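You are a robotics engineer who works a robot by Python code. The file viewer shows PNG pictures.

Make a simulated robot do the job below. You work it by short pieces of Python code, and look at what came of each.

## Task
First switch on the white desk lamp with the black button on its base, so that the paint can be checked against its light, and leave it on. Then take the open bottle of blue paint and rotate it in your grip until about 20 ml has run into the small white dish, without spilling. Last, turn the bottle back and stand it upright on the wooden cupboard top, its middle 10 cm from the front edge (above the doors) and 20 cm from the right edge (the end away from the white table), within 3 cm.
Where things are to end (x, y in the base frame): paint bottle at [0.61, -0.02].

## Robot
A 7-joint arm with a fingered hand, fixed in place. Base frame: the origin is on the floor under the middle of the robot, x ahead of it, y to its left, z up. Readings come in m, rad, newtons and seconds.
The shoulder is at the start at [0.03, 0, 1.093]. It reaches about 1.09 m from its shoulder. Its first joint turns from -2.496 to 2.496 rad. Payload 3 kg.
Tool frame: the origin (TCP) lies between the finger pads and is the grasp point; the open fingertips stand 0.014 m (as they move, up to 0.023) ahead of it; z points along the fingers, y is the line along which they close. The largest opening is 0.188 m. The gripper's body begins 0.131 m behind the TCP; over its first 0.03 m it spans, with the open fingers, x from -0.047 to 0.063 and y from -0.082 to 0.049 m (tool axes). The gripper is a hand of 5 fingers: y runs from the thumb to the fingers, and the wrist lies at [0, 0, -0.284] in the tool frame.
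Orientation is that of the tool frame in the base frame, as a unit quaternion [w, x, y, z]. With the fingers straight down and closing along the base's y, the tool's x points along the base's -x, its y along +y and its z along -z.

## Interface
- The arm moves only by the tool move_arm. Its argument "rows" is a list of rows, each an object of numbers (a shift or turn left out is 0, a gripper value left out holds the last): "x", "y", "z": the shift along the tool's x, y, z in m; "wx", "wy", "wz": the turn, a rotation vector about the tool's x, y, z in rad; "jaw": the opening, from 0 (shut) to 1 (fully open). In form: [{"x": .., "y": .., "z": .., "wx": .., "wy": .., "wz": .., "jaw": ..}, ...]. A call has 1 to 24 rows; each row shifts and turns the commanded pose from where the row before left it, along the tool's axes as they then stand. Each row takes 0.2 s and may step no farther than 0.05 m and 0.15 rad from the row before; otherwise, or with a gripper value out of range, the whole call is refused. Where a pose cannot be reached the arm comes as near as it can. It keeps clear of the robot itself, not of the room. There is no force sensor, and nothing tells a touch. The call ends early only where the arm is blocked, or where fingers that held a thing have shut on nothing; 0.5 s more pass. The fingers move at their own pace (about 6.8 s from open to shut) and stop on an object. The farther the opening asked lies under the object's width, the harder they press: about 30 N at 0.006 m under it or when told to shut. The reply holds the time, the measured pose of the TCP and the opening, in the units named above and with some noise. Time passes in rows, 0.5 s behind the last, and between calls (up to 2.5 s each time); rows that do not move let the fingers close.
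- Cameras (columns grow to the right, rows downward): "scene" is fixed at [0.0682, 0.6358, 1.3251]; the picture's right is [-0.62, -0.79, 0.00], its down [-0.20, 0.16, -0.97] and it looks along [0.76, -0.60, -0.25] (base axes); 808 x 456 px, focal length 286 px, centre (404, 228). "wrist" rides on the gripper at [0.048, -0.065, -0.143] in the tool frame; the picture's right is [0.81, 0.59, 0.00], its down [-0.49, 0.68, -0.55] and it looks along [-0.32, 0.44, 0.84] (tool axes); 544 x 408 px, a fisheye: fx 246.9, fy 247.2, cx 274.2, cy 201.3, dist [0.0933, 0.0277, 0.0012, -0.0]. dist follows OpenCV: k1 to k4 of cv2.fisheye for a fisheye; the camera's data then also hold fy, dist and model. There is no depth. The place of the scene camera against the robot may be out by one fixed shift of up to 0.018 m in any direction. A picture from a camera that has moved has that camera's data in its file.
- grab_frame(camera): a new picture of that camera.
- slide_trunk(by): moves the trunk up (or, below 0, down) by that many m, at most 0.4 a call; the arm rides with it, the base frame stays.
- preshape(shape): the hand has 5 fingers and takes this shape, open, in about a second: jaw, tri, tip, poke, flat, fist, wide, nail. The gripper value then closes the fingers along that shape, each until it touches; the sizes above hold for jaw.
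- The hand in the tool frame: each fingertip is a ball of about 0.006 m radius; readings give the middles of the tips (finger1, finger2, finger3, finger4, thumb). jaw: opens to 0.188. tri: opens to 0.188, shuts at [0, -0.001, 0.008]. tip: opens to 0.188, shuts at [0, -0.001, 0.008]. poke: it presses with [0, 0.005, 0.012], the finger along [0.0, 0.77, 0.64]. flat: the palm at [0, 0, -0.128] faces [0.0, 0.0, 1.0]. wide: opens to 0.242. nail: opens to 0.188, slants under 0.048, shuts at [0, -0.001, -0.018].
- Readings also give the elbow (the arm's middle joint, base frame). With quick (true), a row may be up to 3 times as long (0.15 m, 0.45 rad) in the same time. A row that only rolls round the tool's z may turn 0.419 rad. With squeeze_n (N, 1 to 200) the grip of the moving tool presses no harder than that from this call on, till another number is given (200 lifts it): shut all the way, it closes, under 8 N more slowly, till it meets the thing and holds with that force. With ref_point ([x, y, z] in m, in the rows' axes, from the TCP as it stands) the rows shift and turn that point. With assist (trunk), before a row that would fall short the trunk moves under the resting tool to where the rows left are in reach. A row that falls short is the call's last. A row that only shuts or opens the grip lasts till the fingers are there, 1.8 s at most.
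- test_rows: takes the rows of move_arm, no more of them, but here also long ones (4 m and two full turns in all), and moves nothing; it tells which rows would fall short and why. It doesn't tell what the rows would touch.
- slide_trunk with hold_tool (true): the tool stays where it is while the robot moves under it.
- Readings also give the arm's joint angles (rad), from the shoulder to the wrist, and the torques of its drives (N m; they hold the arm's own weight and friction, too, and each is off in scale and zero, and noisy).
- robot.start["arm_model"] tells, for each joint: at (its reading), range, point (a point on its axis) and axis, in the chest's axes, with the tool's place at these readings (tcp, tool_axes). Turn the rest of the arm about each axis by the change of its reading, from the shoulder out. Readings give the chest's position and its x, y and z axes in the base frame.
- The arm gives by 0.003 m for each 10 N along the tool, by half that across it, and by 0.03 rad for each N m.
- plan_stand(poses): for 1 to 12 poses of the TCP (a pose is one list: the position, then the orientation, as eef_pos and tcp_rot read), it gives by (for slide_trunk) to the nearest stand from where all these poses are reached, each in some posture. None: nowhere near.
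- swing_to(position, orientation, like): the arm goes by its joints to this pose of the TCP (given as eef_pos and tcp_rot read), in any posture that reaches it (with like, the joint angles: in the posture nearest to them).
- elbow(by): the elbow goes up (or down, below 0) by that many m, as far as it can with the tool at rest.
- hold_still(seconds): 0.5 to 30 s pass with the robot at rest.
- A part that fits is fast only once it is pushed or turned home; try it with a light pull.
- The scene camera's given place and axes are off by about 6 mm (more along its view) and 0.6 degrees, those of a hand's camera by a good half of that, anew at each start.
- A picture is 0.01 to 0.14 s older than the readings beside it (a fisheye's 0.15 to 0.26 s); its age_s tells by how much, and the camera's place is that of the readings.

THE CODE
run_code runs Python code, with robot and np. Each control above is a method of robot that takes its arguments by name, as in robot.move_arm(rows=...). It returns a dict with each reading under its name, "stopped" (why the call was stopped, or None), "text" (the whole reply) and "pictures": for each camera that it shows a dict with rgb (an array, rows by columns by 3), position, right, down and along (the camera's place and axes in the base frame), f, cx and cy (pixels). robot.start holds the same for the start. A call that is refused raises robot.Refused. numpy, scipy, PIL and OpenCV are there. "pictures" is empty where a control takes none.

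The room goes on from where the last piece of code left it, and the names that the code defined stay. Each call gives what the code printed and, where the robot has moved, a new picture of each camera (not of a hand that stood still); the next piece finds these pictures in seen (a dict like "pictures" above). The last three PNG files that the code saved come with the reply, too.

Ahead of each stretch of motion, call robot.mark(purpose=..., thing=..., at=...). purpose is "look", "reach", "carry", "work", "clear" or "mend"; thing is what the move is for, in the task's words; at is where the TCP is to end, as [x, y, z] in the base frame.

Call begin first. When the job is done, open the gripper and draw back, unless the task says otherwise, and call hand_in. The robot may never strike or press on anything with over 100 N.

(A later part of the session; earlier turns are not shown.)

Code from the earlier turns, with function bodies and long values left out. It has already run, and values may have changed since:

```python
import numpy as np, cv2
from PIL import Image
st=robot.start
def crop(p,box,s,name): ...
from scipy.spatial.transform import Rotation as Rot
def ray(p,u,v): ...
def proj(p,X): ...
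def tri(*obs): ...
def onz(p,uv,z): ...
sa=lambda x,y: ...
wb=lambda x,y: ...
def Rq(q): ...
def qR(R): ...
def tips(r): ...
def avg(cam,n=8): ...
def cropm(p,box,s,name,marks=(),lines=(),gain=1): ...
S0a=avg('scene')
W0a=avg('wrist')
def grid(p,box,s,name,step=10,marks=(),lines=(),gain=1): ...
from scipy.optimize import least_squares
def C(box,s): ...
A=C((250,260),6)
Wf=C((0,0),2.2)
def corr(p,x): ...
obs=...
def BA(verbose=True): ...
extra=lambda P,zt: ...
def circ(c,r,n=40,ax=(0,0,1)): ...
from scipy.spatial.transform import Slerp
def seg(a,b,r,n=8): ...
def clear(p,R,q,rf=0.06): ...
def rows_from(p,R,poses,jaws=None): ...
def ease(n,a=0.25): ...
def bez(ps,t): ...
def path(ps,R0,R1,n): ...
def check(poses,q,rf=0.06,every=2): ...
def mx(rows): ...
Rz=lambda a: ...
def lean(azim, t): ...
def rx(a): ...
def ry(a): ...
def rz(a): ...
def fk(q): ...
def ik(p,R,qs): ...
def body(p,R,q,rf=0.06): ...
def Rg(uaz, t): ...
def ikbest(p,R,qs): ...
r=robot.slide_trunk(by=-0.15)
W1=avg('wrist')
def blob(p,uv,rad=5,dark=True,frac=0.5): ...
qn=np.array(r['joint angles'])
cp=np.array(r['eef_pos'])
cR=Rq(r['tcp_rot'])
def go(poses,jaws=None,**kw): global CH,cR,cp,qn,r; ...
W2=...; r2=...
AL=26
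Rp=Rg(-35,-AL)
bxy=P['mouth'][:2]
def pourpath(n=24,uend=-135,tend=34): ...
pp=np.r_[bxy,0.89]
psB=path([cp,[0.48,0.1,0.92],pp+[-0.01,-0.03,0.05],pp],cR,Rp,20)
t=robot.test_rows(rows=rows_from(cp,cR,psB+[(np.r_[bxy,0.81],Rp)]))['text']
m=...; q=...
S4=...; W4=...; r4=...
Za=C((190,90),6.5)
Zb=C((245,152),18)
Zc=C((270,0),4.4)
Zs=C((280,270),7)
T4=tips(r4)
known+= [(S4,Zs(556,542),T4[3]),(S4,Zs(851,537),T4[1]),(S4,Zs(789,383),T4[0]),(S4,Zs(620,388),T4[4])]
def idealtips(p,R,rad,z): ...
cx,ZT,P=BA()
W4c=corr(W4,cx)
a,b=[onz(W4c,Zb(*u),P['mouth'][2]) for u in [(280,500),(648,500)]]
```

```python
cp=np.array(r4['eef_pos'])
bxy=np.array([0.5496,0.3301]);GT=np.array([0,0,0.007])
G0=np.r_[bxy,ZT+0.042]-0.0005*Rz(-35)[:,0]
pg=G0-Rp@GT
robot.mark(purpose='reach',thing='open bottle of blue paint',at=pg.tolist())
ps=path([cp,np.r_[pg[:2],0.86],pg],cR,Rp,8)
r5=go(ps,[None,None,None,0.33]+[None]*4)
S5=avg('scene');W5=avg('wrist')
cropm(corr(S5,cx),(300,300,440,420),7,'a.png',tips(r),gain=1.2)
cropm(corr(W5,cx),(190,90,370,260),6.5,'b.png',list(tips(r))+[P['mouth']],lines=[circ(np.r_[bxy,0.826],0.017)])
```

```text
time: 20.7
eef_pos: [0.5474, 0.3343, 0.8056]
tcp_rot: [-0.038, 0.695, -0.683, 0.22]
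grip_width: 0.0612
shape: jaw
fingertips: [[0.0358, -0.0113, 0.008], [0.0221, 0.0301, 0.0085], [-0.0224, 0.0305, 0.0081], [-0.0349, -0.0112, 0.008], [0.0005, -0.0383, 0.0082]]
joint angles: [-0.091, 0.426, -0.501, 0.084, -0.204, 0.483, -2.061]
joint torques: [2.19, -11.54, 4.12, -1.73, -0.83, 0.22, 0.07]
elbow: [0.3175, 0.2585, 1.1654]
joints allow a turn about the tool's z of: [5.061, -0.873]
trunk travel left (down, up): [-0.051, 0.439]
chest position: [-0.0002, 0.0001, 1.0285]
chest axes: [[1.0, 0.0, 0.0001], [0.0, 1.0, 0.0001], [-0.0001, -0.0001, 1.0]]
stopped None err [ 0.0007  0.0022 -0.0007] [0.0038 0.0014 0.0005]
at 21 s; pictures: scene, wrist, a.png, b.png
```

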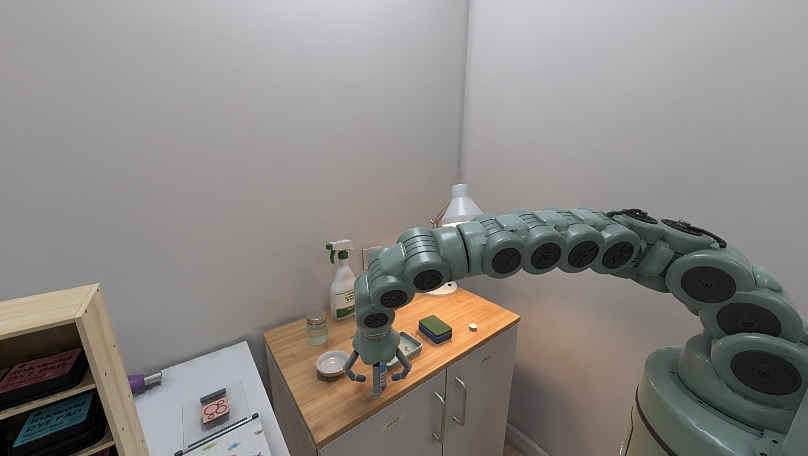

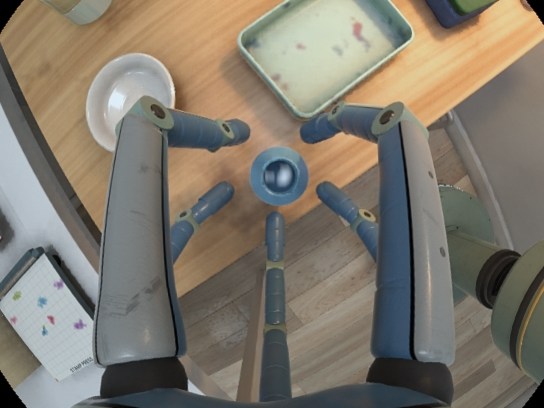

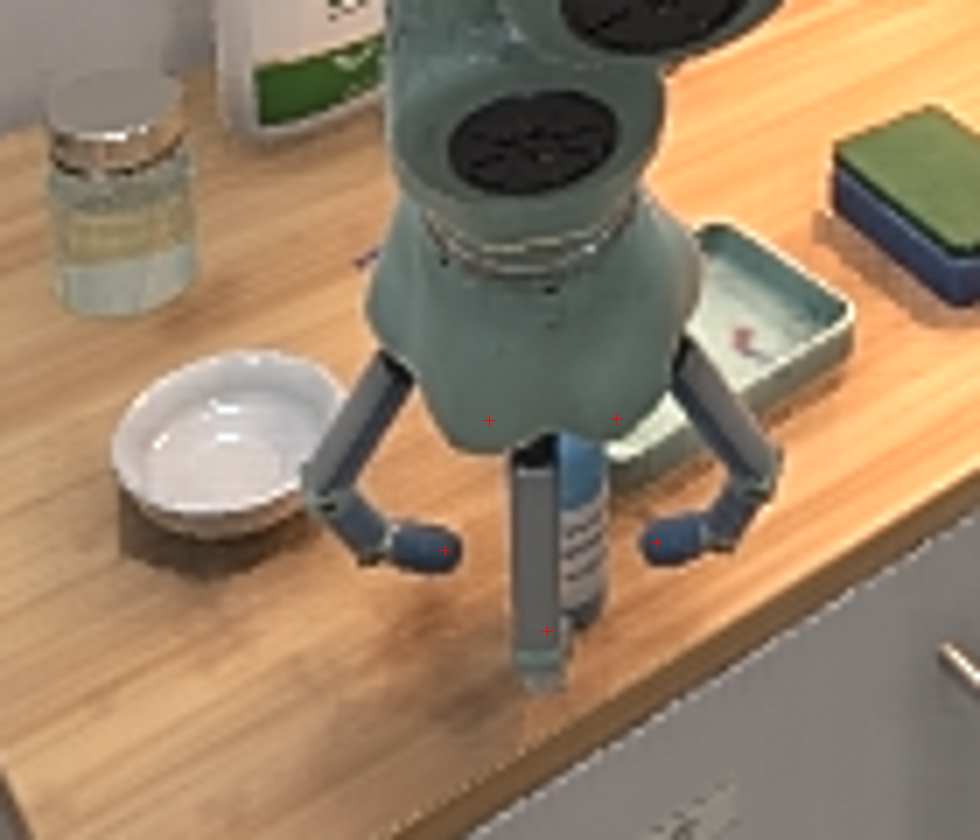

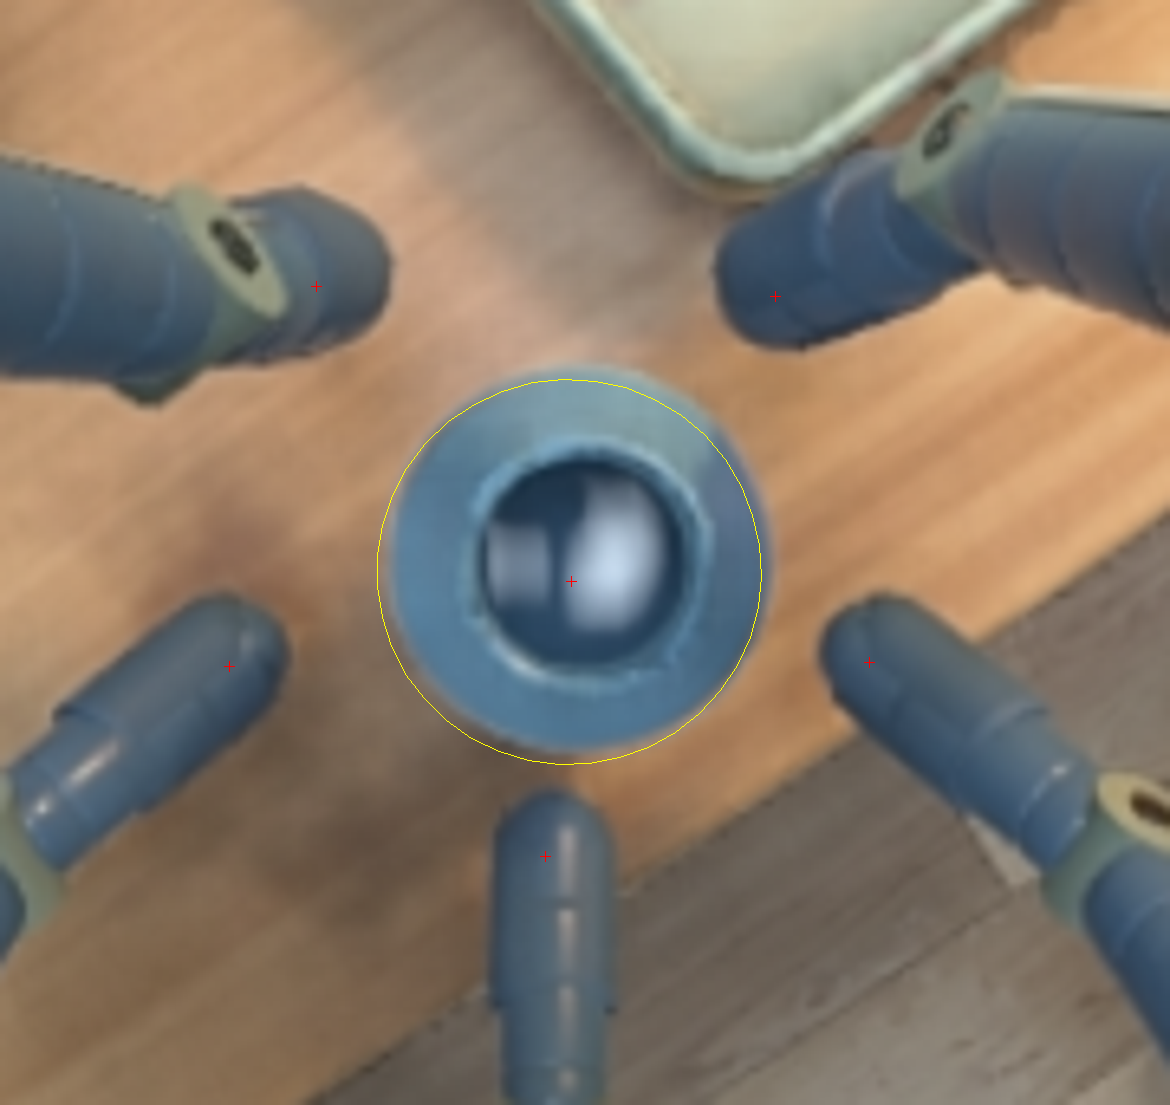

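```python
cp=np.array(r5['eef_pos'])
d=np.array(W5['right']);d[2]=0
pg2=cp+0.0025*d
robot.mark(purpose='reach',thing='open bottle of blue paint',at=pg2.tolist())
r6=go([(pg2,Rp),(pg2,Rp),(pg2,Rp)],[0.29,0.0,0.0],squeeze_n=10)
S6=avg('scene');W6=avg('wrist')
cropm(corr(S6,cx),(300,300,440,420),7,'a.png',tips(r),gain=1.2)
cropm(corr(W6,cx),(190,90,370,260),6.5,'b.png',list(tips(r))+[P['mouth']],lines=[circ(np.r_[bxy,0.826],0.017)])
print([round(float(np.hypot(*t[:2])),4) for t in r['fingertips']])
```

```text
time: 23.1
eef_pos: [0.5466, 0.3317, 0.8055]
tcp_rot: [-0.038, 0.695, -0.683, 0.22]
grip_width: 0.0317
shape: jaw
fingertips: [[0.0209, -0.0069, 0.0071], [0.0119, 0.0159, 0.0077], [-0.0124, 0.0168, 0.0063], [-0.0177, -0.0057, 0.0068], [0.0005, -0.0217, 0.007]]
joint angles: [-0.084, 0.422, -0.506, 0.087, -0.19, 0.48, -2.059]
joint torques: [1.68, -11.43, 4.79, -1.44, -0.88, 0.13, 0.09]
elbow: [0.3184, 0.2549, 1.1674]
joints allow a turn about the tool's z of: [5.061, -0.873]
trunk travel left (down, up): [-0.051, 0.439]
chest position: [-0.0001, 0.0002, 1.0285]
chest axes: [[1.0, 0.0, 0.0], [0.0, 1.0, 0.0], [0.0, 0.0, 1.0]]
stopped None err [ 0.0006 -0.0006 -0.0001] [0.0038 0.0014 0.0005]
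[0.022, 0.0199, 0.0209, 0.0186, 0.0217]
at 23 s; pictures: scene, wrist, a.png, b.png
```

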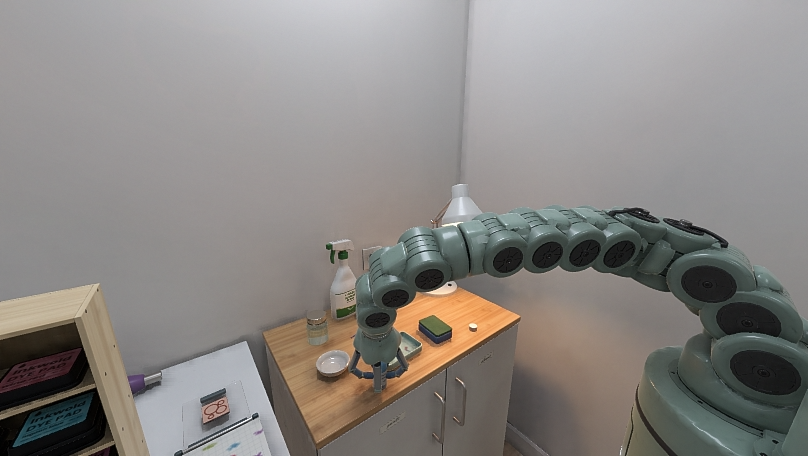

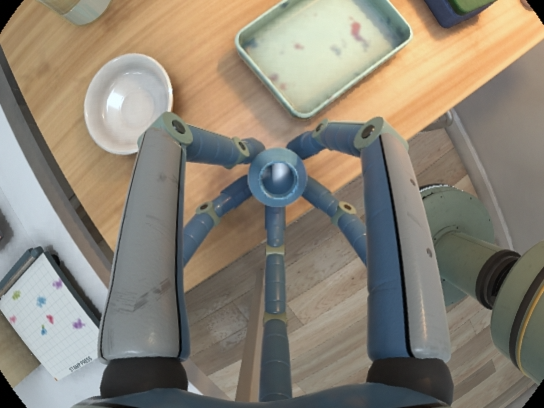

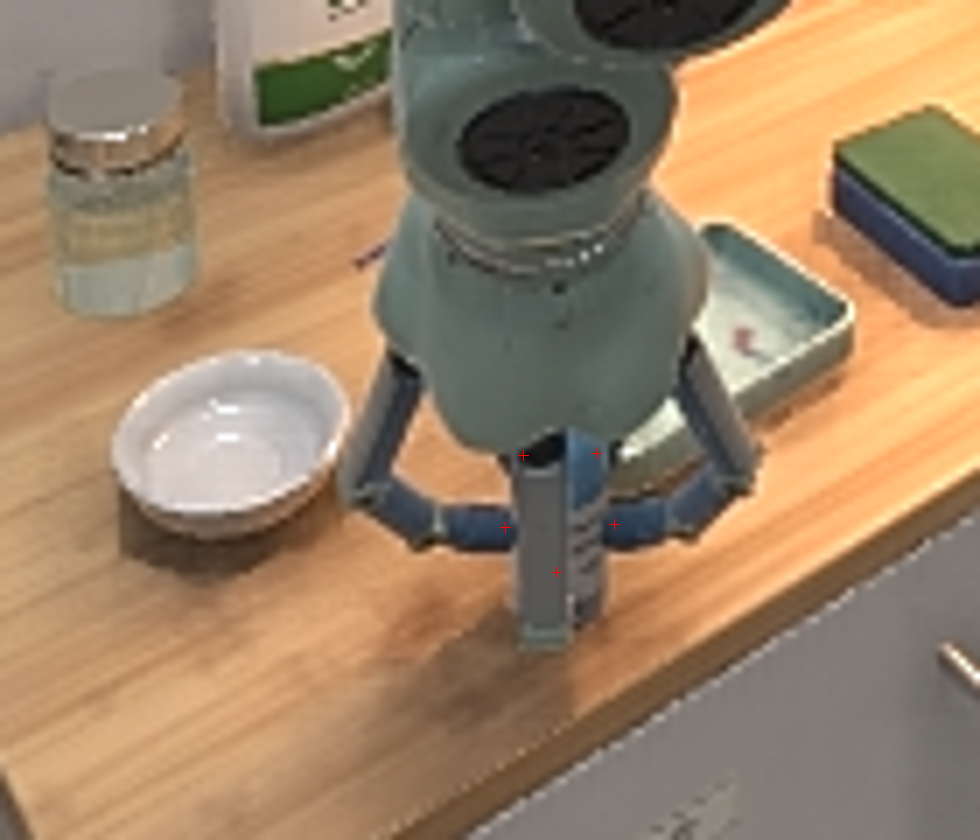

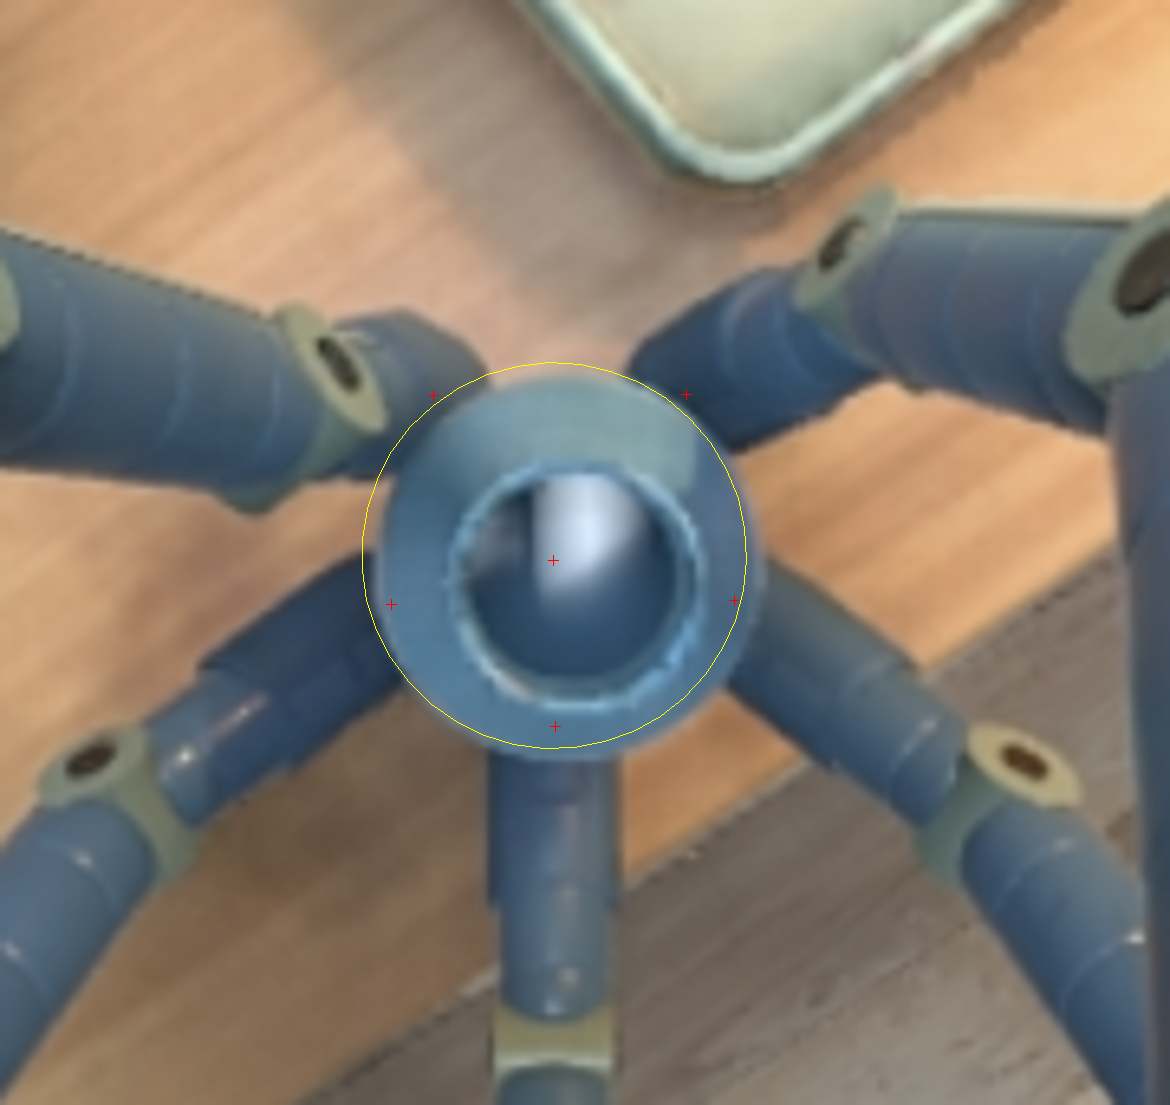

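```python
def enh(p,box,s,name,lo,hi,**k):
    q=dict(p);q['rgb']=(p['rgb']-lo)*255/(hi-lo);cropm(q,box,s,name,**k)
enh(W6,(72,42,186,166),9,'a.png',110,230)
enh(S6,(308,342,358,386),20,'b.png',90,220)
enh(S0a,(308,342,358,386),20,'c.png',60,190)
```

```text
at 23 s; pictures: a.png, b.png, c.png
```

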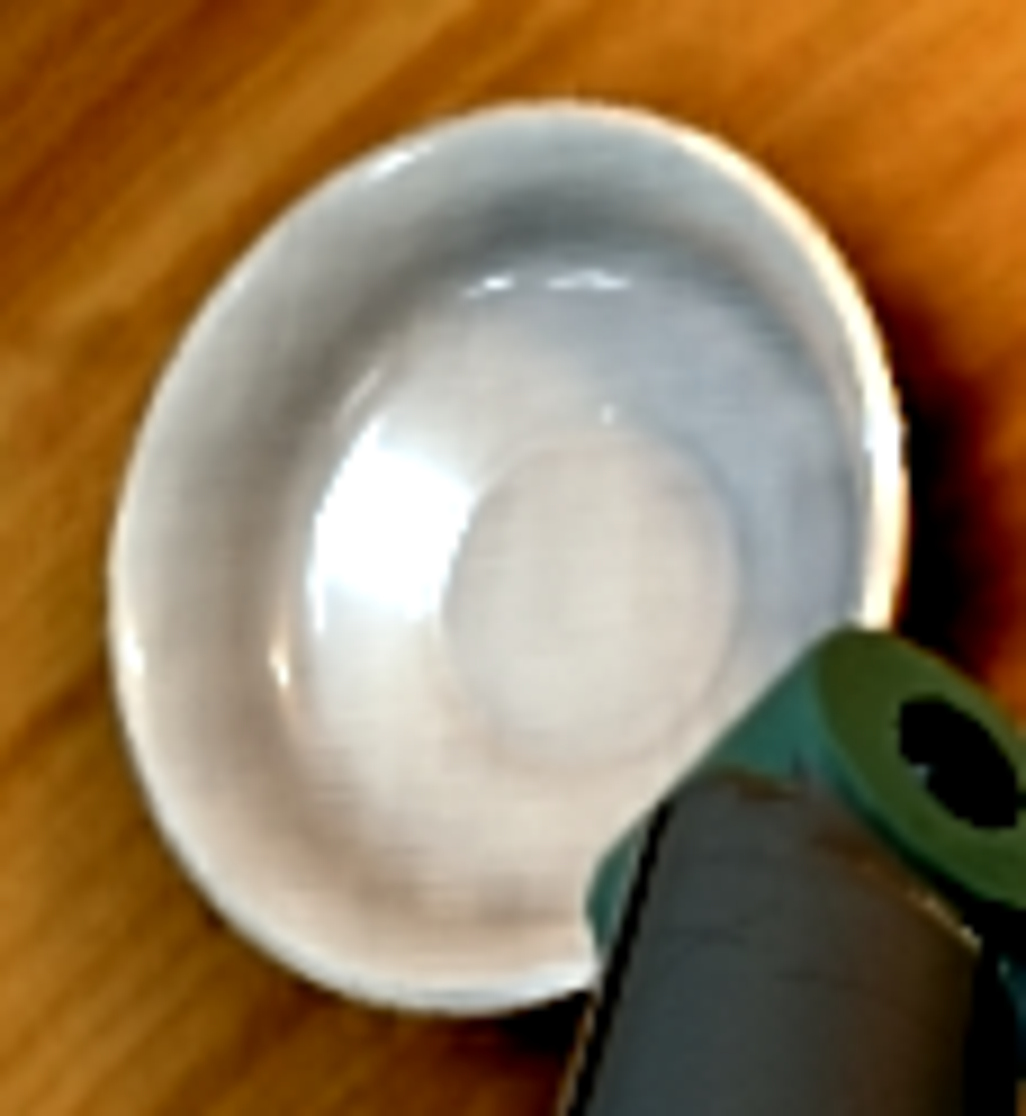

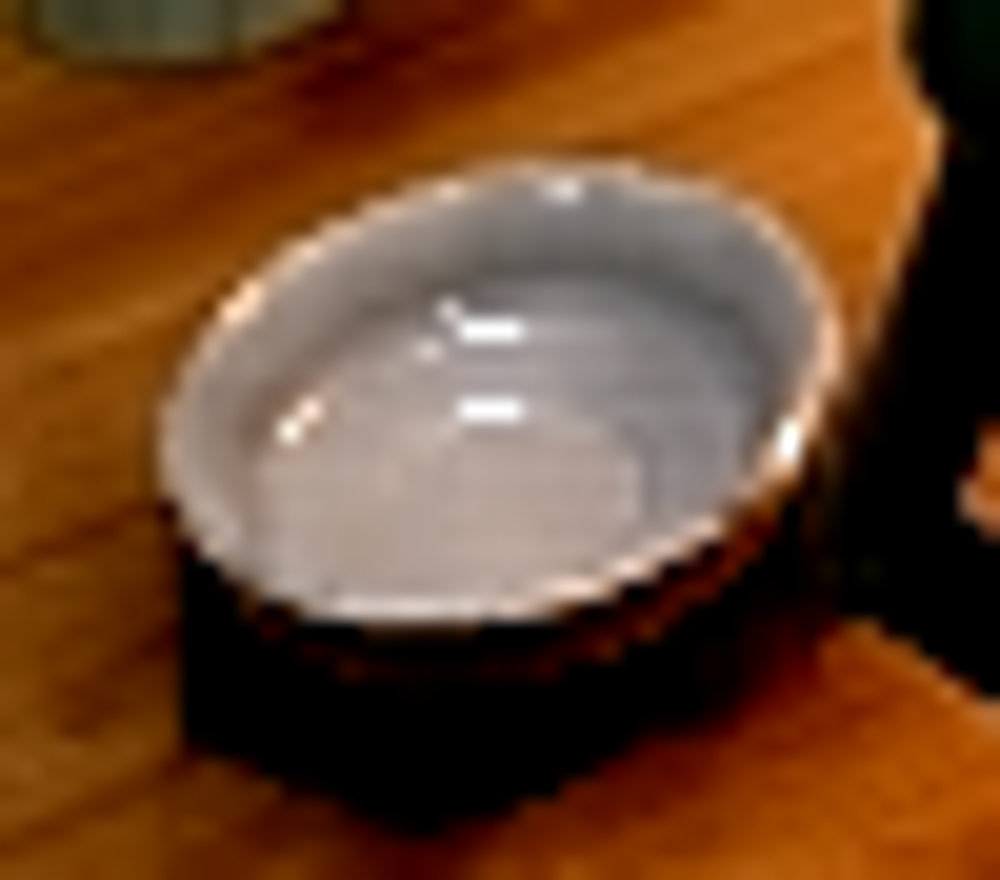

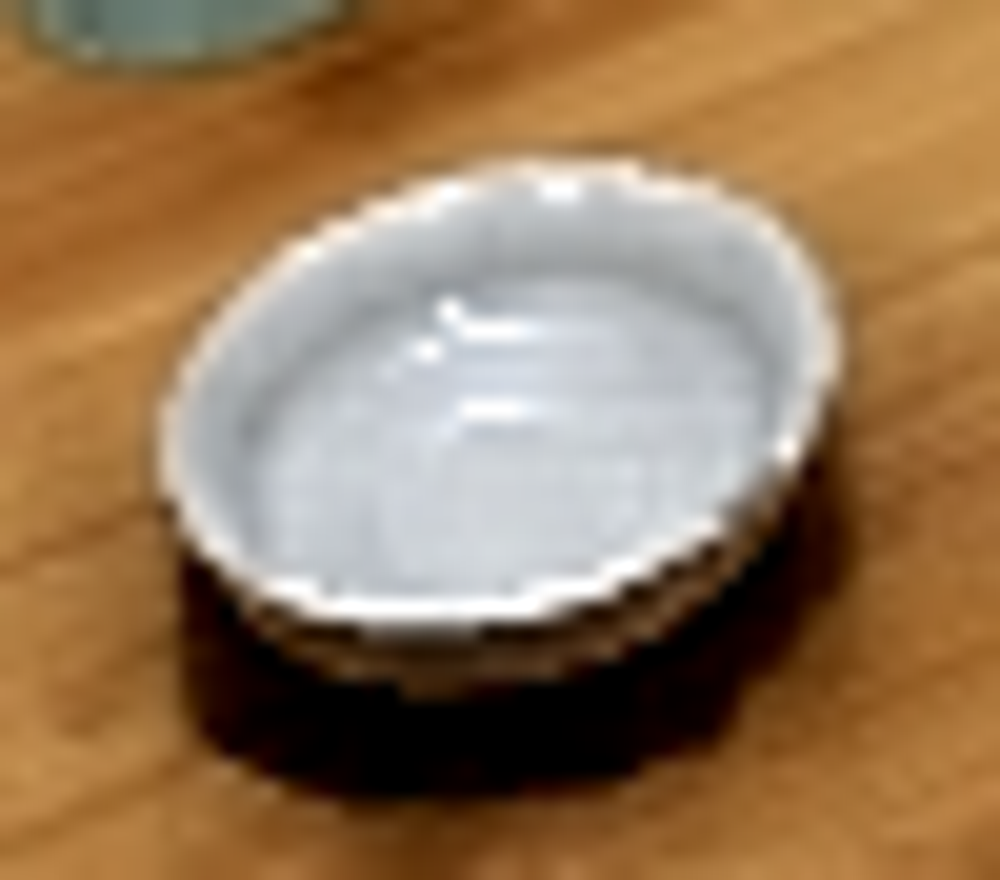

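```python
from scipy.ndimage import map_coordinates
def onzf(p,uv,z):
    o,d=ray(p,*uv);return o+d*(z-o[2])/d[2]
def edgepts(p,ch,c,r0,r1,z,n=72,sign=-1,ok=None):
    out=[]
    for a in np.linspace(0,2*np.pi,n,endpoint=False):
        rs=np.linspace(r0,r1,80);uv=np.array([proj(p,[c[0]+x*np.cos(a),c[1]+x*np.sin(a),z]) for x in rs])
        v=map_coordinates(ch,[uv[:,1],uv[:,0]],order=3);g=np.gradient(v)*sign;i=g.argmax()
        if 3<i<76 and (ok is None or ok(uv[i])): out.append(uv[i])
    return np.array(out)
W6c=corr(W6,cx);W5c=corr(W5,cx);S6c=corr(S6,cx);W4c=corr(W4,cx);W1c=corr(W1,cx);W0c=corr(W0a,cx);Sc=corr(S0a,cx)
wh=lambda p:(p['rgb'][...,2])
dc=P['dish']
E=[(W6c,edgepts(W6c,wh(W6),dc,0.037,0.048,0.782,ok=lambda uv:not(uv[0]>134 and uv[1]>108))),
   (Sc,edgepts(Sc,wh(S0a),dc,0.035,0.05,0.782)),
   (W4c,edgepts(W4c,wh(W4),dc,0.037,0.048,0.782,ok=lambda uv:uv[0]>158 and(uv[1]<100 or uv[1]>143)))]
def fitc(E,x0):
    def f(x): return np.concatenate([[np.hypot(*(onzf(p,uv,x[2])[:2]-x[:2]))-x[3] for uv in e] for p,e in E])*1000
    s=least_squares(f,x0,loss='soft_l1',f_scale=0.4,x_scale=0.001);return s.x,np.std(s.fun)
xr,sd=fitc(E,[*dc,0.042]);print('rim',xr,sd)
def fitz(p,e,z):
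    X=np.array([onzf(p,uv,z)[:2] for uv in e]);s=least_squares(lambda x:(np.linalg.norm(X-x[:2],axis=1)-x[2])*1000,[*dc[:2],0.04],loss='soft_l1',f_scale=0.4,x_scale=0.001);return s.x.round(5),np.std(s.fun).round(2)
for p,e in E: print(fitz(p,e,xr[2]))
def fitax(p,e,c,z0=0.77):
    s=least_squares(lambda x:np.array([np.hypot(*(onzf(p,uv,x[0])[:2]-c))-x[1] for uv in e])*1000,[z0,0.03],x_scale=0.001,loss='soft_l1',f_scale=0.4);return s.x.round(5),np.std(s.fun).round(2)
D=C((72,42),9);Ds=C((308,342),20)
c6=fitz(*E[0],xr[2])[0][:2];cs=fitz(*E[1],xr[2])[0][:2]
print('floor',fitax(W6c,[D(*u) for u in [(447,590),(468,515),(530,445),(610,424),(680,446),(728,510),(742,590),(722,670),(660,745),(570,772),(490,745),(450,670)]],c6))
print('floorS',fitax(Sc,[Ds(*u) for u in [(490,411),(570,412),(630,445),(645,495),(400,465),(378,520)]],cs))
print('knee',fitax(W6c,[D(*u) for u in [(283,665),(295,520),(350,385),(490,265),(590,250),(700,268),(790,345),(845,470),(855,560),(310,790),(400,890),(520,912)]],c6))
print('kneeS',fitax(Sc,[Ds(*u) for u in [(255,480),(280,400),(370,325),(480,283),(600,272),(700,305),(765,390),(262,540)]],cs))
print(W6c['position'])
```

```text
rim [0.66762679 0.39442496 0.78555945 0.04170324] 0.7584550382923643
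(array([0.66708, 0.39401, 0.04159]), np.float64(0.16))
(array([0.6684 , 0.39469, 0.04208]), np.float64(0.73))
(array([0.66772, 0.39491, 0.0418 ]), np.float64(0.2))
floor (array([0.76662, 0.01693]), np.float64(0.35))
floorS (array([0.7677 , 0.01681]), np.float64(0.36))
knee (array([0.77404, 0.03173]), np.float64(0.72))
kneeS (array([0.77644, 0.03194]), np.float64(0.44))
[0.55207979 0.32863355 0.96749963]
at 23 s; pictures: none, as the robot has not moved
```

```python
prof=np.array([(0,0.015),(0.003,0.017),(0.068,0.017),(0.074,0.0158),(0.079,0.0125),(0.082,0.0095),(0.093,0.0095)])
ln=[circ(np.r_[bxy,ZT+h],rr) for h,rr in prof]
cropm(Sc,(364,346,396,396),18,'a1.png',lines=ln,gain=1.4);cropm(Sc,(364,346,396,396),18,'a2.png',gain=1.4)
im=Image.new('RGB',(1152,900));im.paste(Image.open('a1.png'),(0,0));im.paste(Image.open('a2.png'),(576,0));im.save('a.png')
cropm(W1c,(344,310,380,364),16,'a1.png',lines=ln,gain=1.3);cropm(W1c,(344,310,380,364),16,'a2.png',gain=1.3)
im2=Image.new('RGB',(1152,864));im2.paste(Image.open('a1.png'),(0,0));im2.paste(Image.open('a2.png'),(576,0))
import os;os.remove('a1.png');os.remove('a2.png');im.save('a.png');im2.save('b.png')
def Vb(th,wall=0.0011,head=0):
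    hs=np.linspace(0.002,0.093,400);rs=np.interp(hs,prof[:,0],prof[:,1])-wall;t=np.radians(th)
    lvl=0.093*np.cos(t)-rs[-1]*np.sin(t)+head
    s=np.clip((lvl-hs*np.cos(t))/np.sin(t)/rs,-1,1)
    return (rs**2*(np.pi/2+np.arcsin(s)+s*np.sqrt(1-s*s))).sum()*(hs[1]-hs[0])*1e6
for th in (30,45,55,60,65,70,73,76,78,80,82,84,86,88,90,95): print(th,round(Vb(th),1),round(Vb(th,head=0.002),1))
```

```text
30 61.9 62.3
45 60.5 61.5
55 58.1 59.7
60 56.2 58.1
65 53.5 55.9
70 49.5 52.5
73 45.9 49.6
76 40.8 45.3
78 36.6 41.5
80 32.2 37.3
82 27.7 32.8
84 23.2 28.3
86 18.8 23.7
88 14.5 19.3
90 10.6 15.0
95 2.8 6.0
at 23 s; pictures: a.png, b.png
```

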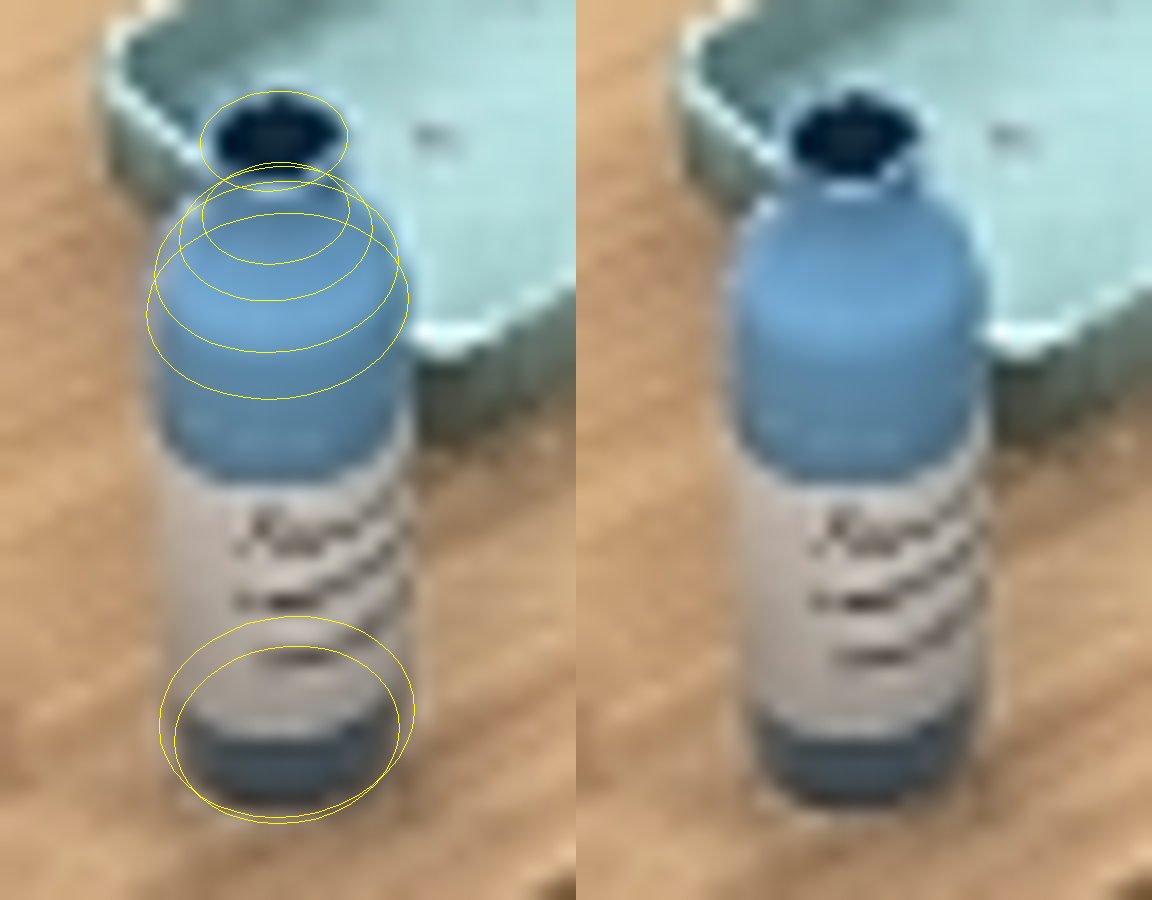

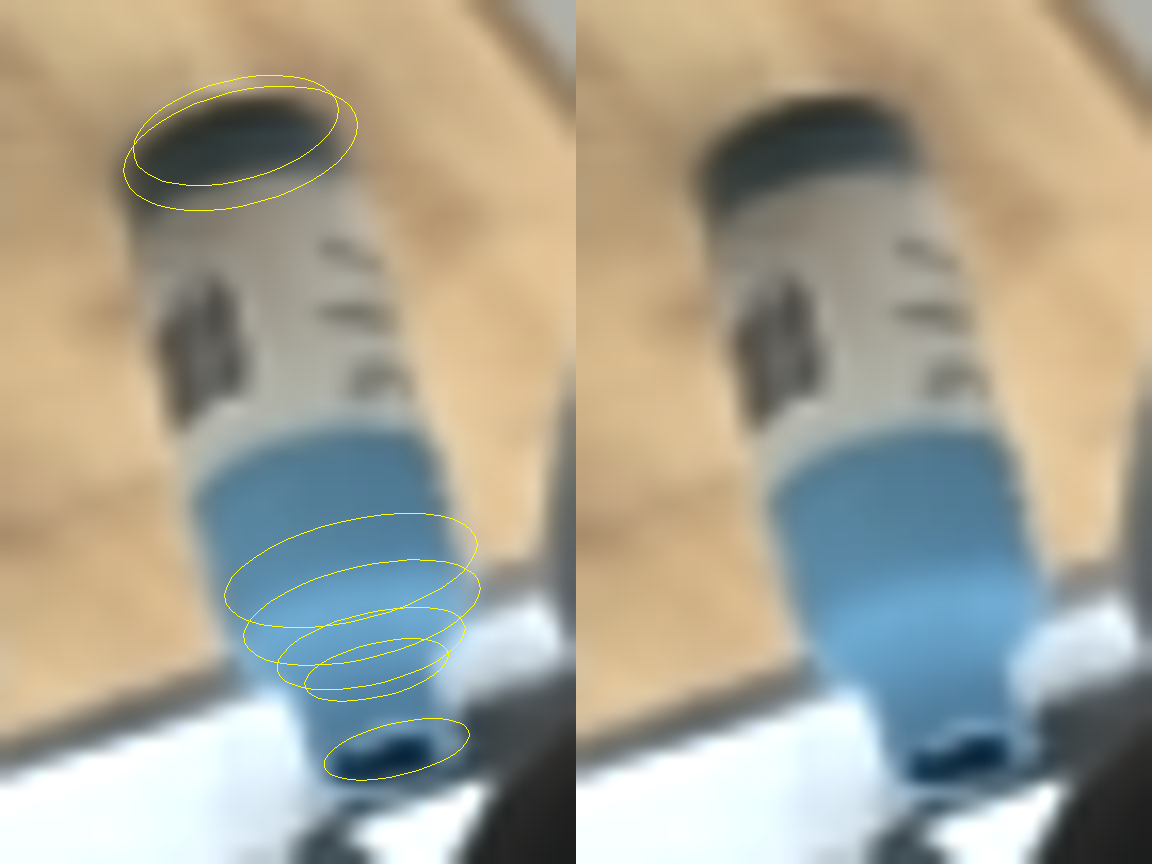

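```python
R6=Rq(r6['tcp_rot']);p6=(np.array(r6['eef_pos'])+cp)/2
mouth=onzf(W6c,Za(575,585),0.851);print(mouth)
rt=np.array(W6['right']);dn=np.array(W6['down']);dn[2]=0;dn/=np.linalg.norm(dn)
axb=np.array([0,0,1.])+np.radians(0.7)*rt+np.radians(1.4)*dn
MT=R6.T@(mouth-p6);AT=R6.T@axb/np.linalg.norm(axb);print(MT,AT,np.degrees(np.arccos(-AT[2])))
DC=np.array([0.6675,0.3943]);UE=-116
def lipT(R):
    a=R@AT;d=np.array([0,0,-1.]);d=d-(d@a)*a;return R@MT+0.0085*d/max(np.linalg.norm(d),1e-6)
def tilt(R): return np.degrees(np.arccos((R@AT)[2]))
def ppose(t,u=None):
    u=UE if u is None else u
    R=Rg(u,t);z=np.interp(t,[20,26,40,50,60,75],[0.850,0.845,0.832,0.824,0.818,0.818]);off=np.interp(t,[20,26,36],[0.012,0.0,-0.009])
    return np.r_[DC,z]+off*Rz(u)[:,0]-lipT(R),R
TE=27
pe,Re=ppose(TE)
n=24;carry=[]
for t in ease(n,0.2):
    p_=bez([cp,cp+[0,0,0.075],cp+[-0.01,0.03,0.06],cp+[0.035,0.06,0.06],pe+[-0.03,-0.01,0.035],pe],t)
    s=np.clip((t-0.08)/0.92,0,1)
    carry.append((p_,Rg(-35+(UE+35)*min(1,s*1.1),-AL+(TE+AL)*s)))
q=qn
for p_,R_ in carry:
    q,e=ik(p_,R_,q);m=p_+R_@MT;b=m-0.093*(R_@AT)
    bc=np.array([c for h in np.linspace(0,0.07,8) for c in circ(b+h*(R_@AT),0.017,16,R_@AT)]);rim=np.array(circ(np.r_[DC,0.787],0.042,60))
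    print(p_.round(3),q.round(2),round(e,3),'tilt',tilt(R_).round(0),'mouth-dish',np.linalg.norm(m[:2]-DC).round(3),'low',bc[:,2].min().round(3),'rim',np.linalg.norm(bc[:,None]-rim[None],axis=2).min().round(3))
print(mx(rows_from(cp,cR,carry)))
print(robot.test_rows(rows=rows_from(cp,cR,carry))['text'])
print(robot.test_rows(rows=rows_from(cp,cR,carry[1::2]+[ppose(t) for t in range(32,80,4)]))['text'])
```

```text
[0.54749842 0.32977746 0.851     ]
[ 0.01363482 -0.01706355 -0.03993666] [ 0.25094435 -0.32846909 -0.9105685 ] 24.415967392855205
[0.546 0.332 0.808] [-0.1   0.41 -0.5   0.1  -0.18  0.47 -2.06] 0.0 tilt 2.0 mouth-dish 0.136 low 0.76 rim 0.076
[0.546 0.332 0.815] [-0.12  0.4  -0.48  0.11 -0.16  0.47 -2.07] 0.0 tilt 2.0 mouth-dish 0.136 low 0.767 rim 0.076
[0.546 0.333 0.823] [-0.14  0.4  -0.47  0.11 -0.15  0.47 -2.08] 0.0 tilt 2.0 mouth-dish 0.136 low 0.775 rim 0.076
[0.546 0.335 0.834] [-0.17  0.4  -0.45  0.1  -0.14  0.48 -2.09] 0.0 tilt 1.0 mouth-dish 0.135 low 0.786 rim 0.075
[0.546 0.338 0.844] [-0.22  0.41 -0.39  0.08 -0.15  0.52 -2.07] 0.0 tilt 2.0 mouth-dish 0.133 low 0.795 rim 0.075
[0.546 0.342 0.851] [-0.28  0.43 -0.33  0.05 -0.16  0.55 -2.05] 0.0 tilt 5.0 mouth-dish 0.131 low 0.802 rim 0.075
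[0.548 0.346 0.857] [-0.36  0.45 -0.27  0.02 -0.17  0.58 -2.03] 0.0 tilt 8.0 mouth-dish 0.127 low 0.807 rim 0.074
[0.551 0.352 0.86 ] [-0.45  0.47 -0.19 -0.01 -0.18  0.61 -2.02] 0.001 tilt 11.0 mouth-dish 0.123 low 0.81 rim 0.072
[0.555 0.358 0.863] [-0.61  0.5  -0.07 -0.07 -0.18  0.65 -2.03] 0.002 tilt 14.0 mouth-dish 0.117 low 0.812 rim 0.068
[0.56  0.364 0.864] [-0.66  0.52 -0.01 -0.1  -0.14  0.67 -2.  ] 0.059 tilt 17.0 mouth-dish 0.111 low 0.812 rim 0.062
[0.567 0.371 0.864] [-0.64  0.51 -0.01 -0.1  -0.09  0.66 -1.92] 0.115 tilt 20.0 mouth-dish 0.104 low 0.813 rim 0.055
[0.576 0.378 0.864] [-0.62  0.52 -0.   -0.1  -0.03  0.65 -1.84] 0.16 tilt 23.0 mouth-dish 0.095 low 0.812 rim 0.048
[0.585 0.385 0.863] [-0.6   0.52  0.   -0.1   0.02  0.64 -1.76] 0.196 tilt 26.0 mouth-dish 0.086 low 0.811 rim 0.039
[0.596 0.392 0.861] [-0.58  0.52  0.   -0.1   0.07  0.63 -1.68] 0.221 tilt 28.0 mouth-dish 0.076 low 0.81 rim 0.032
[0.608 0.398 0.859] [-0.56  0.52  0.01 -0.09  0.11  0.61 -1.61] 0.236 tilt 31.0 mouth-dish 0.065 low 0.808 rim 0.025
[0.62  0.405 0.857] [-0.54  0.53  0.01 -0.09  0.15  0.59 -1.54] 0.24 tilt 34.0 mouth-dish 0.054 low 0.806 rim 0.02
[0.633 0.411 0.854] [-0.52  0.53  0.01 -0.09  0.18  0.57 -1.46] 0.233 tilt 37.0 mouth-dish 0.042 low 0.803 rim 0.016
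[0.646 0.417 0.85 ] [-0.51  0.53  0.01 -0.09  0.2   0.55 -1.39] 0.214 tilt 40.0 mouth-dish 0.032 low 0.8 rim 0.013
[0.659 0.422 0.845] [-0.5   0.54  0.01 -0.09  0.22  0.53 -1.32] 0.183 tilt 43.0 mouth-dish 0.021 low 0.796 rim 0.009
[0.67  0.427 0.839] [-0.5   0.55  0.01 -0.09  0.23  0.51 -1.25] 0.138 tilt 46.0 mouth-dish 0.013 low 0.792 rim 0.011
[0.678 0.43  0.834] [-0.49  0.55  0.01 -0.09  0.25  0.49 -1.26] 0.119 tilt 48.0 mouth-dish 0.007 low 0.787 rim 0.012
[0.684 0.432 0.829] [-0.48  0.56  0.01 -0.08  0.27  0.48 -1.27] 0.106 tilt 50.0 mouth-dish 0.005 low 0.783 rim 0.012
[0.687 0.433 0.826] [-0.48  0.56  0.01 -0.08  0.28  0.47 -1.28] 0.097 tilt 51.0 mouth-dish 0.006 low 0.781 rim 0.012
[0.688 0.433 0.825] [-0.47  0.56  0.01 -0.08  0.29  0.47 -1.28] 0.092 tilt 51.0 mouth-dish 0.006 low 0.78 rim 0.012
(np.float64(0.014715626024065), np.float64(0.10020854847916831))
would fall short: row 10, 11, 12, 13, 14, 15, 16, 17 (row 10: joint 6 at its end (1 is at the shoulder); short by 0.009 m and 0.087 rad; no clear posture reaches the last pose from here; it does with the tool turned by [0.209, -0.14, -0.017] rad about the base axes; with assist the robot looks for a place from which the rows are in reach)
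fingertips at the last pose, as now bent (base frame): [[0.671, 0.427, 0.812], [0.675, 0.45, 0.822], [0.698, 0.453, 0.83], [0.708, 0.433, 0.823], [0.695, 0.416, 0.812]]
would fall short: row 5, 6, 7, 8, 9, 10, 11, 12, 13 (row 5: joint 6 at its end (1 is at the shoulder); short by 0.008 m and 0.087 rad; another posture of the arm reaches the last pose; with assist the robot looks for a place from which the rows are in reach)
fingertips at the last pose, as now bent (base frame): [[0.681, 0.448, 0.82], [0.678, 0.456, 0.843], [0.696, 0.45, 0.857], [0.711, 0.439, 0.843], [0.704, 0.436, 0.82]]
at 23 s; pictures: scene, wrist
```

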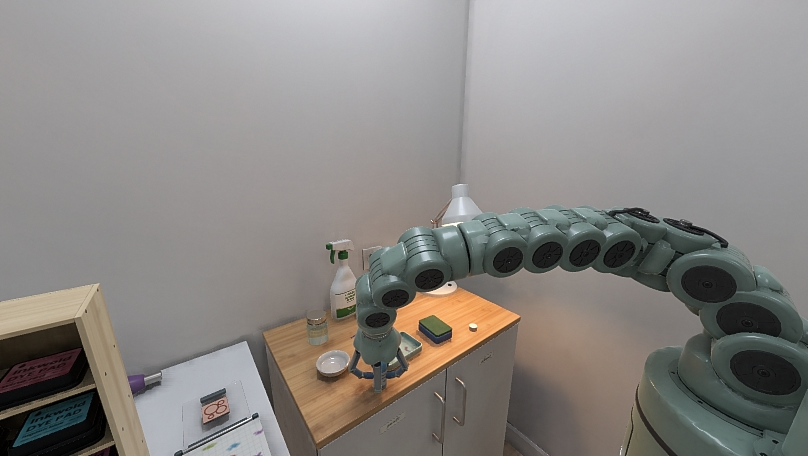

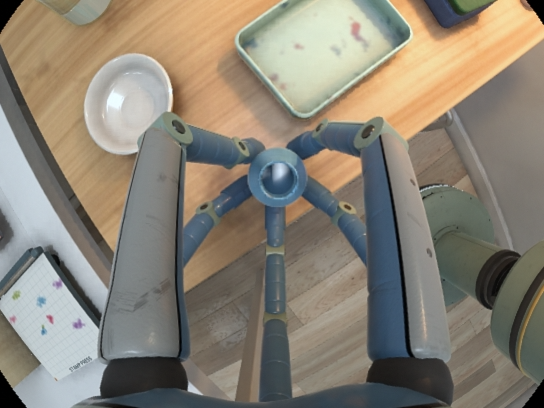

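```python
def ppose(t,u=None):
    u=np.interp(t,[26,44],[-132,-118]) if u is None else u
    R=Rg(u,t);z=np.interp(t,[20,26,40,50,60,75],[0.850,0.847,0.833,0.825,0.819,0.818]);off=np.interp(t,[20,26,38],[0.012,0.002,-0.009])
    return np.r_[DC,z]+off*Rz(u)[:,0]-lipT(R),R
TE=26
pe,Re=ppose(TE)
sl=Slerp([0,1],Rot.from_matrix([cR,Re]))
n=24;carry=[]
for t in ease(n,0.2):
    p_=bez([cp,cp+[0,0,0.075],cp+[-0.01,0.02,0.06],cp+[0.045,0.05,0.06],pe+[-0.025,-0.01,0.04],pe],t)
    s=np.clip((t-0.08)/0.92,0,1)
    carry.append((p_,sl(s).as_matrix()))
def show(poses,q):
  for p_,R_ in poses:
    q,e=ik(p_,R_,q);m=p_+R_@MT;b=m-0.093*(R_@AT)
    bc=np.array([c for h in np.linspace(0,0.07,8) for c in circ(b+h*(R_@AT),0.017,16,R_@AT)]);rim=np.array(circ(np.r_[DC,0.787],0.042,60))
    fg=np.array([p_+R_@[rr*np.cos(np.radians(a)),rr*np.sin(np.radians(a)),z] for a in (-18,54,126,198,270) for rr,z in [(0.021,0.007),(0.032,-0.004),(0.043,-0.014),(0.052,-0.035),(0.06,-0.056)]])
    print(p_.round(3),q.round(2),round(e,3),'tilt',tilt(R_).round(0),'m-d',np.linalg.norm(m[:2]-DC).round(3),'low',bc[:,2].min().round(3),'rim',np.linalg.norm(bc[:,None]-rim[None],axis=2).min().round(3),(np.linalg.norm(fg[:,None]-rim[None],axis=2).min()-0.008).round(3),'cam',(p_+R_@[0.05,-0.068,-0.15])[2].round(3))
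  return q
q=show(carry+[ppose(t) for t in range(30,80,4)],qn)
print(mx(rows_from(cp,cR,carry)))
print(robot.test_rows(rows=rows_from(cp,cR,carry))['text'])
print(robot.test_rows(rows=rows_from(cp,cR,carry[1::2]+[ppose(t) for t in range(32,80,4)]))['text'])
```

```text
[0.546 0.332 0.808] [-0.1   0.41 -0.5   0.1  -0.18  0.47 -2.06] 0.0 tilt 2.0 m-d 0.136 low 0.76 rim 0.076 0.069 cam 0.98
[0.546 0.332 0.815] [-0.12  0.4  -0.48  0.11 -0.16  0.47 -2.07] 0.0 tilt 2.0 m-d 0.136 low 0.767 rim 0.076 0.072 cam 0.986
[0.546 0.333 0.823] [-0.14  0.4  -0.47  0.11 -0.15  0.47 -2.08] 0.0 tilt 2.0 m-d 0.136 low 0.775 rim 0.076 0.075 cam 0.995
[0.546 0.334 0.834] [-0.16  0.39 -0.46  0.11 -0.13  0.47 -2.08] 0.0 tilt 2.0 m-d 0.136 low 0.786 rim 0.075 0.079 cam 1.005
[0.546 0.336 0.844] [-0.17  0.38 -0.44  0.11 -0.09  0.48 -2.03] 0.0 tilt 4.0 m-d 0.136 low 0.795 rim 0.074 0.082 cam 1.015
[0.547 0.339 0.851] [-0.18  0.38 -0.41  0.11 -0.06  0.48 -1.98] 0.0 tilt 7.0 m-d 0.135 low 0.802 rim 0.072 0.085 cam 1.021
[0.549 0.343 0.857] [-0.19  0.38 -0.39  0.1  -0.03  0.48 -1.92] 0.0 tilt 10.0 m-d 0.133 low 0.807 rim 0.07 0.085 cam 1.024
[0.552 0.347 0.861] [-0.2   0.38 -0.37  0.1  -0.02  0.48 -1.86] 0.0 tilt 13.0 m-d 0.13 low 0.81 rim 0.066 0.085 cam 1.026
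[0.557 0.352 0.863] [-0.22  0.39 -0.34  0.09 -0.    0.48 -1.79] 0.0 tilt 16.0 m-d 0.125 low 0.812 rim 0.061 0.083 cam 1.025
[0.564 0.358 0.865] [-0.23  0.39 -0.32  0.08  0.01  0.48 -1.73] 0.0 tilt 19.0 m-d 0.119 low 0.813 rim 0.055 0.079 cam 1.023
[0.572 0.364 0.865] [-0.24  0.4  -0.29  0.08  0.01  0.49 -1.67] 0.0 tilt 22.0 m-d 0.112 low 0.814 rim 0.048 0.076 cam 1.02
[0.581 0.37  0.865] [-0.26  0.41 -0.27  0.06  0.02  0.49 -1.6 ] 0.0 tilt 25.0 m-d 0.103 low 0.814 rim 0.041 0.072 cam 1.015
[0.592 0.376 0.865] [-0.28  0.42 -0.24  0.05  0.02  0.49 -1.54] 0.0 tilt 28.0 m-d 0.093 low 0.813 rim 0.034 0.068 cam 1.01
[0.604 0.383 0.864] [-0.31  0.44 -0.21  0.03  0.02  0.49 -1.48] 0.0 tilt 31.0 m-d 0.081 low 0.812 rim 0.028 0.065 cam 1.004
[0.616 0.389 0.862] [-0.34  0.46 -0.18  0.01  0.02  0.49 -1.42] 0.0 tilt 34.0 m-d 0.069 low 0.811 rim 0.024 0.06 cam 0.997
[0.629 0.396 0.86 ] [-0.37  0.47 -0.14 -0.01  0.03  0.5  -1.36] 0.0 tilt 36.0 m-d 0.057 low 0.809 rim 0.023 0.054 cam 0.99
[0.643 0.402 0.857] [-0.42  0.5  -0.09 -0.04  0.04  0.51 -1.31] 0.0 tilt 39.0 m-d 0.044 low 0.807 rim 0.023 0.049 cam 0.982
[0.656 0.407 0.853] [-0.52  0.53 -0.02 -0.08  0.06  0.53 -1.26] 0.005 tilt 42.0 m-d 0.032 low 0.804 rim 0.02 0.047 cam 0.972
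[0.669 0.413 0.849] [-0.54  0.54  0.   -0.09  0.09  0.51 -1.19] 0.025 tilt 44.0 m-d 0.021 low 0.8 rim 0.015 0.045 cam 0.962
[0.68  0.417 0.843] [-0.53  0.54  0.01 -0.09  0.11  0.49 -1.11] 0.035 tilt 46.0 m-d 0.011 low 0.795 rim 0.009 0.04 cam 0.95
[0.687 0.42  0.837] [-0.52  0.55  0.01 -0.09  0.13  0.48 -1.05] 0.032 tilt 48.0 m-d 0.004 low 0.79 rim 0.011 0.033 cam 0.94
[0.692 0.422 0.832] [-0.51  0.55  0.01 -0.08  0.14  0.47 -1.01] 0.024 tilt 49.0 m-d 0.001 low 0.786 rim 0.012 0.027 cam 0.933
[0.694 0.423 0.829] [-0.51  0.55  0.01 -0.08  0.15  0.46 -0.98] 0.015 tilt 50.0 m-d 0.003 low 0.783 rim 0.01 0.022 cam 0.927
[0.695 0.424 0.827] [-0.51  0.56  0.01 -0.08  0.15  0.46 -0.96] 0.011 tilt 50.0 m-d 0.003 low 0.781 rim 0.01 0.021 cam 0.925
[0.697 0.429 0.826] [-0.46  0.63 -0.01 -0.2   0.19  0.52 -0.99] 0.001 tilt 54.0 m-d 0.007 low 0.782 rim 0.014 0.017 cam 0.914
[0.698 0.434 0.825] [-0.15  0.65 -0.24 -0.19  0.05  0.49 -1.01] 0.002 tilt 58.0 m-d 0.01 low 0.783 rim 0.018 0.015 cam 0.902
[0.698 0.44  0.824] [ 0.04  0.64 -0.35 -0.15  0.04  0.43 -1.06] 0.001 tilt 62.0 m-d 0.013 low 0.785 rim 0.019 0.014 cam 0.891
[0.696 0.442 0.824] [ 0.18  0.62 -0.42 -0.1   0.11  0.37 -1.14] 0.0 tilt 66.0 m-d 0.012 low 0.786 rim 0.02 0.014 cam 0.879
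[0.695 0.443 0.824] [ 0.28  0.61 -0.46 -0.06  0.2   0.32 -1.22] 0.0 tilt 70.0 m-d 0.012 low 0.789 rim 0.019 0.013 cam 0.868
[0.695 0.443 0.824] [ 0.37  0.61 -0.5  -0.03  0.28  0.27 -1.29] 0.0 tilt 74.0 m-d 0.011 low 0.792 rim 0.019 0.012 cam 0.856
[0.695 0.443 0.825] [ 0.44  0.61 -0.53 -0.01  0.37  0.22 -1.38] 0.0 tilt 78.0 m-d 0.011 low 0.796 rim 0.02 0.011 cam 0.845
[0.694 0.443 0.826] [ 0.5   0.62 -0.56  0.01  0.46  0.19 -1.5 ] 0.0 tilt 82.0 m-d 0.01 low 0.8 rim 0.021 0.01 cam 0.834
[0.694 0.442 0.828] [ 0.55  0.63 -0.58  0.02  0.57  0.17 -1.65] 0.0 tilt 86.0 m-d 0.01 low 0.805 rim 0.021 0.009 cam 0.824
[0.694 0.442 0.831] [ 0.59  0.65 -0.59  0.03  0.73  0.15 -1.85] 0.001 tilt 90.0 m-d 0.009 low 0.811 rim 0.024 0.01 cam 0.815
[0.693 0.441 0.834] [ 0.61  0.65 -0.59  0.04  1.04  0.14 -2.16] 0.001 tilt 94.0 m-d 0.008 low 0.812 rim 0.026 0.011 cam 0.806
[0.693 0.44  0.836] [ 0.62  0.65 -0.58  0.06  1.38  0.14 -2.51] 0.001 tilt 98.0 m-d 0.008 low 0.813 rim 0.028 0.01 cam 0.797
[0.692 0.439 0.839] [ 0.61  0.65 -0.56  0.08  1.67  0.16 -2.81] 0.001 tilt 102.0 m-d 0.007 low 0.815 rim 0.029 0.009 cam 0.788
(np.float64(0.015033933266541934), np.float64(0.10333259981919901))
would fall short: row 18, 19 (row 18: the arm can't take that pose from this posture; short by 0.006 m and 0.035 rad; the last pose is in reach with the trunk moved by 0.05 m; with assist the robot looks for a place from which the rows are in reach)
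fingertips at the last pose, as now bent (base frame): [[0.678, 0.423, 0.815], [0.688, 0.443, 0.824], [0.711, 0.44, 0.832], [0.715, 0.418, 0.825], [0.698, 0.406, 0.815]]
would fall short: row 10, 11 (row 10: the arm can't take that pose from this posture; short by 0.03 m and 0.209 rad; another posture of the arm reaches the last pose; with assist the robot looks for a place from which the rows are in reach)
fingertips at the last pose, as now bent (base frame): [[0.683, 0.448, 0.82], [0.68, 0.456, 0.843], [0.698, 0.45, 0.858], [0.713, 0.438, 0.843], [0.706, 0.436, 0.82]]
at 23 s; pictures: scene, wrist
```

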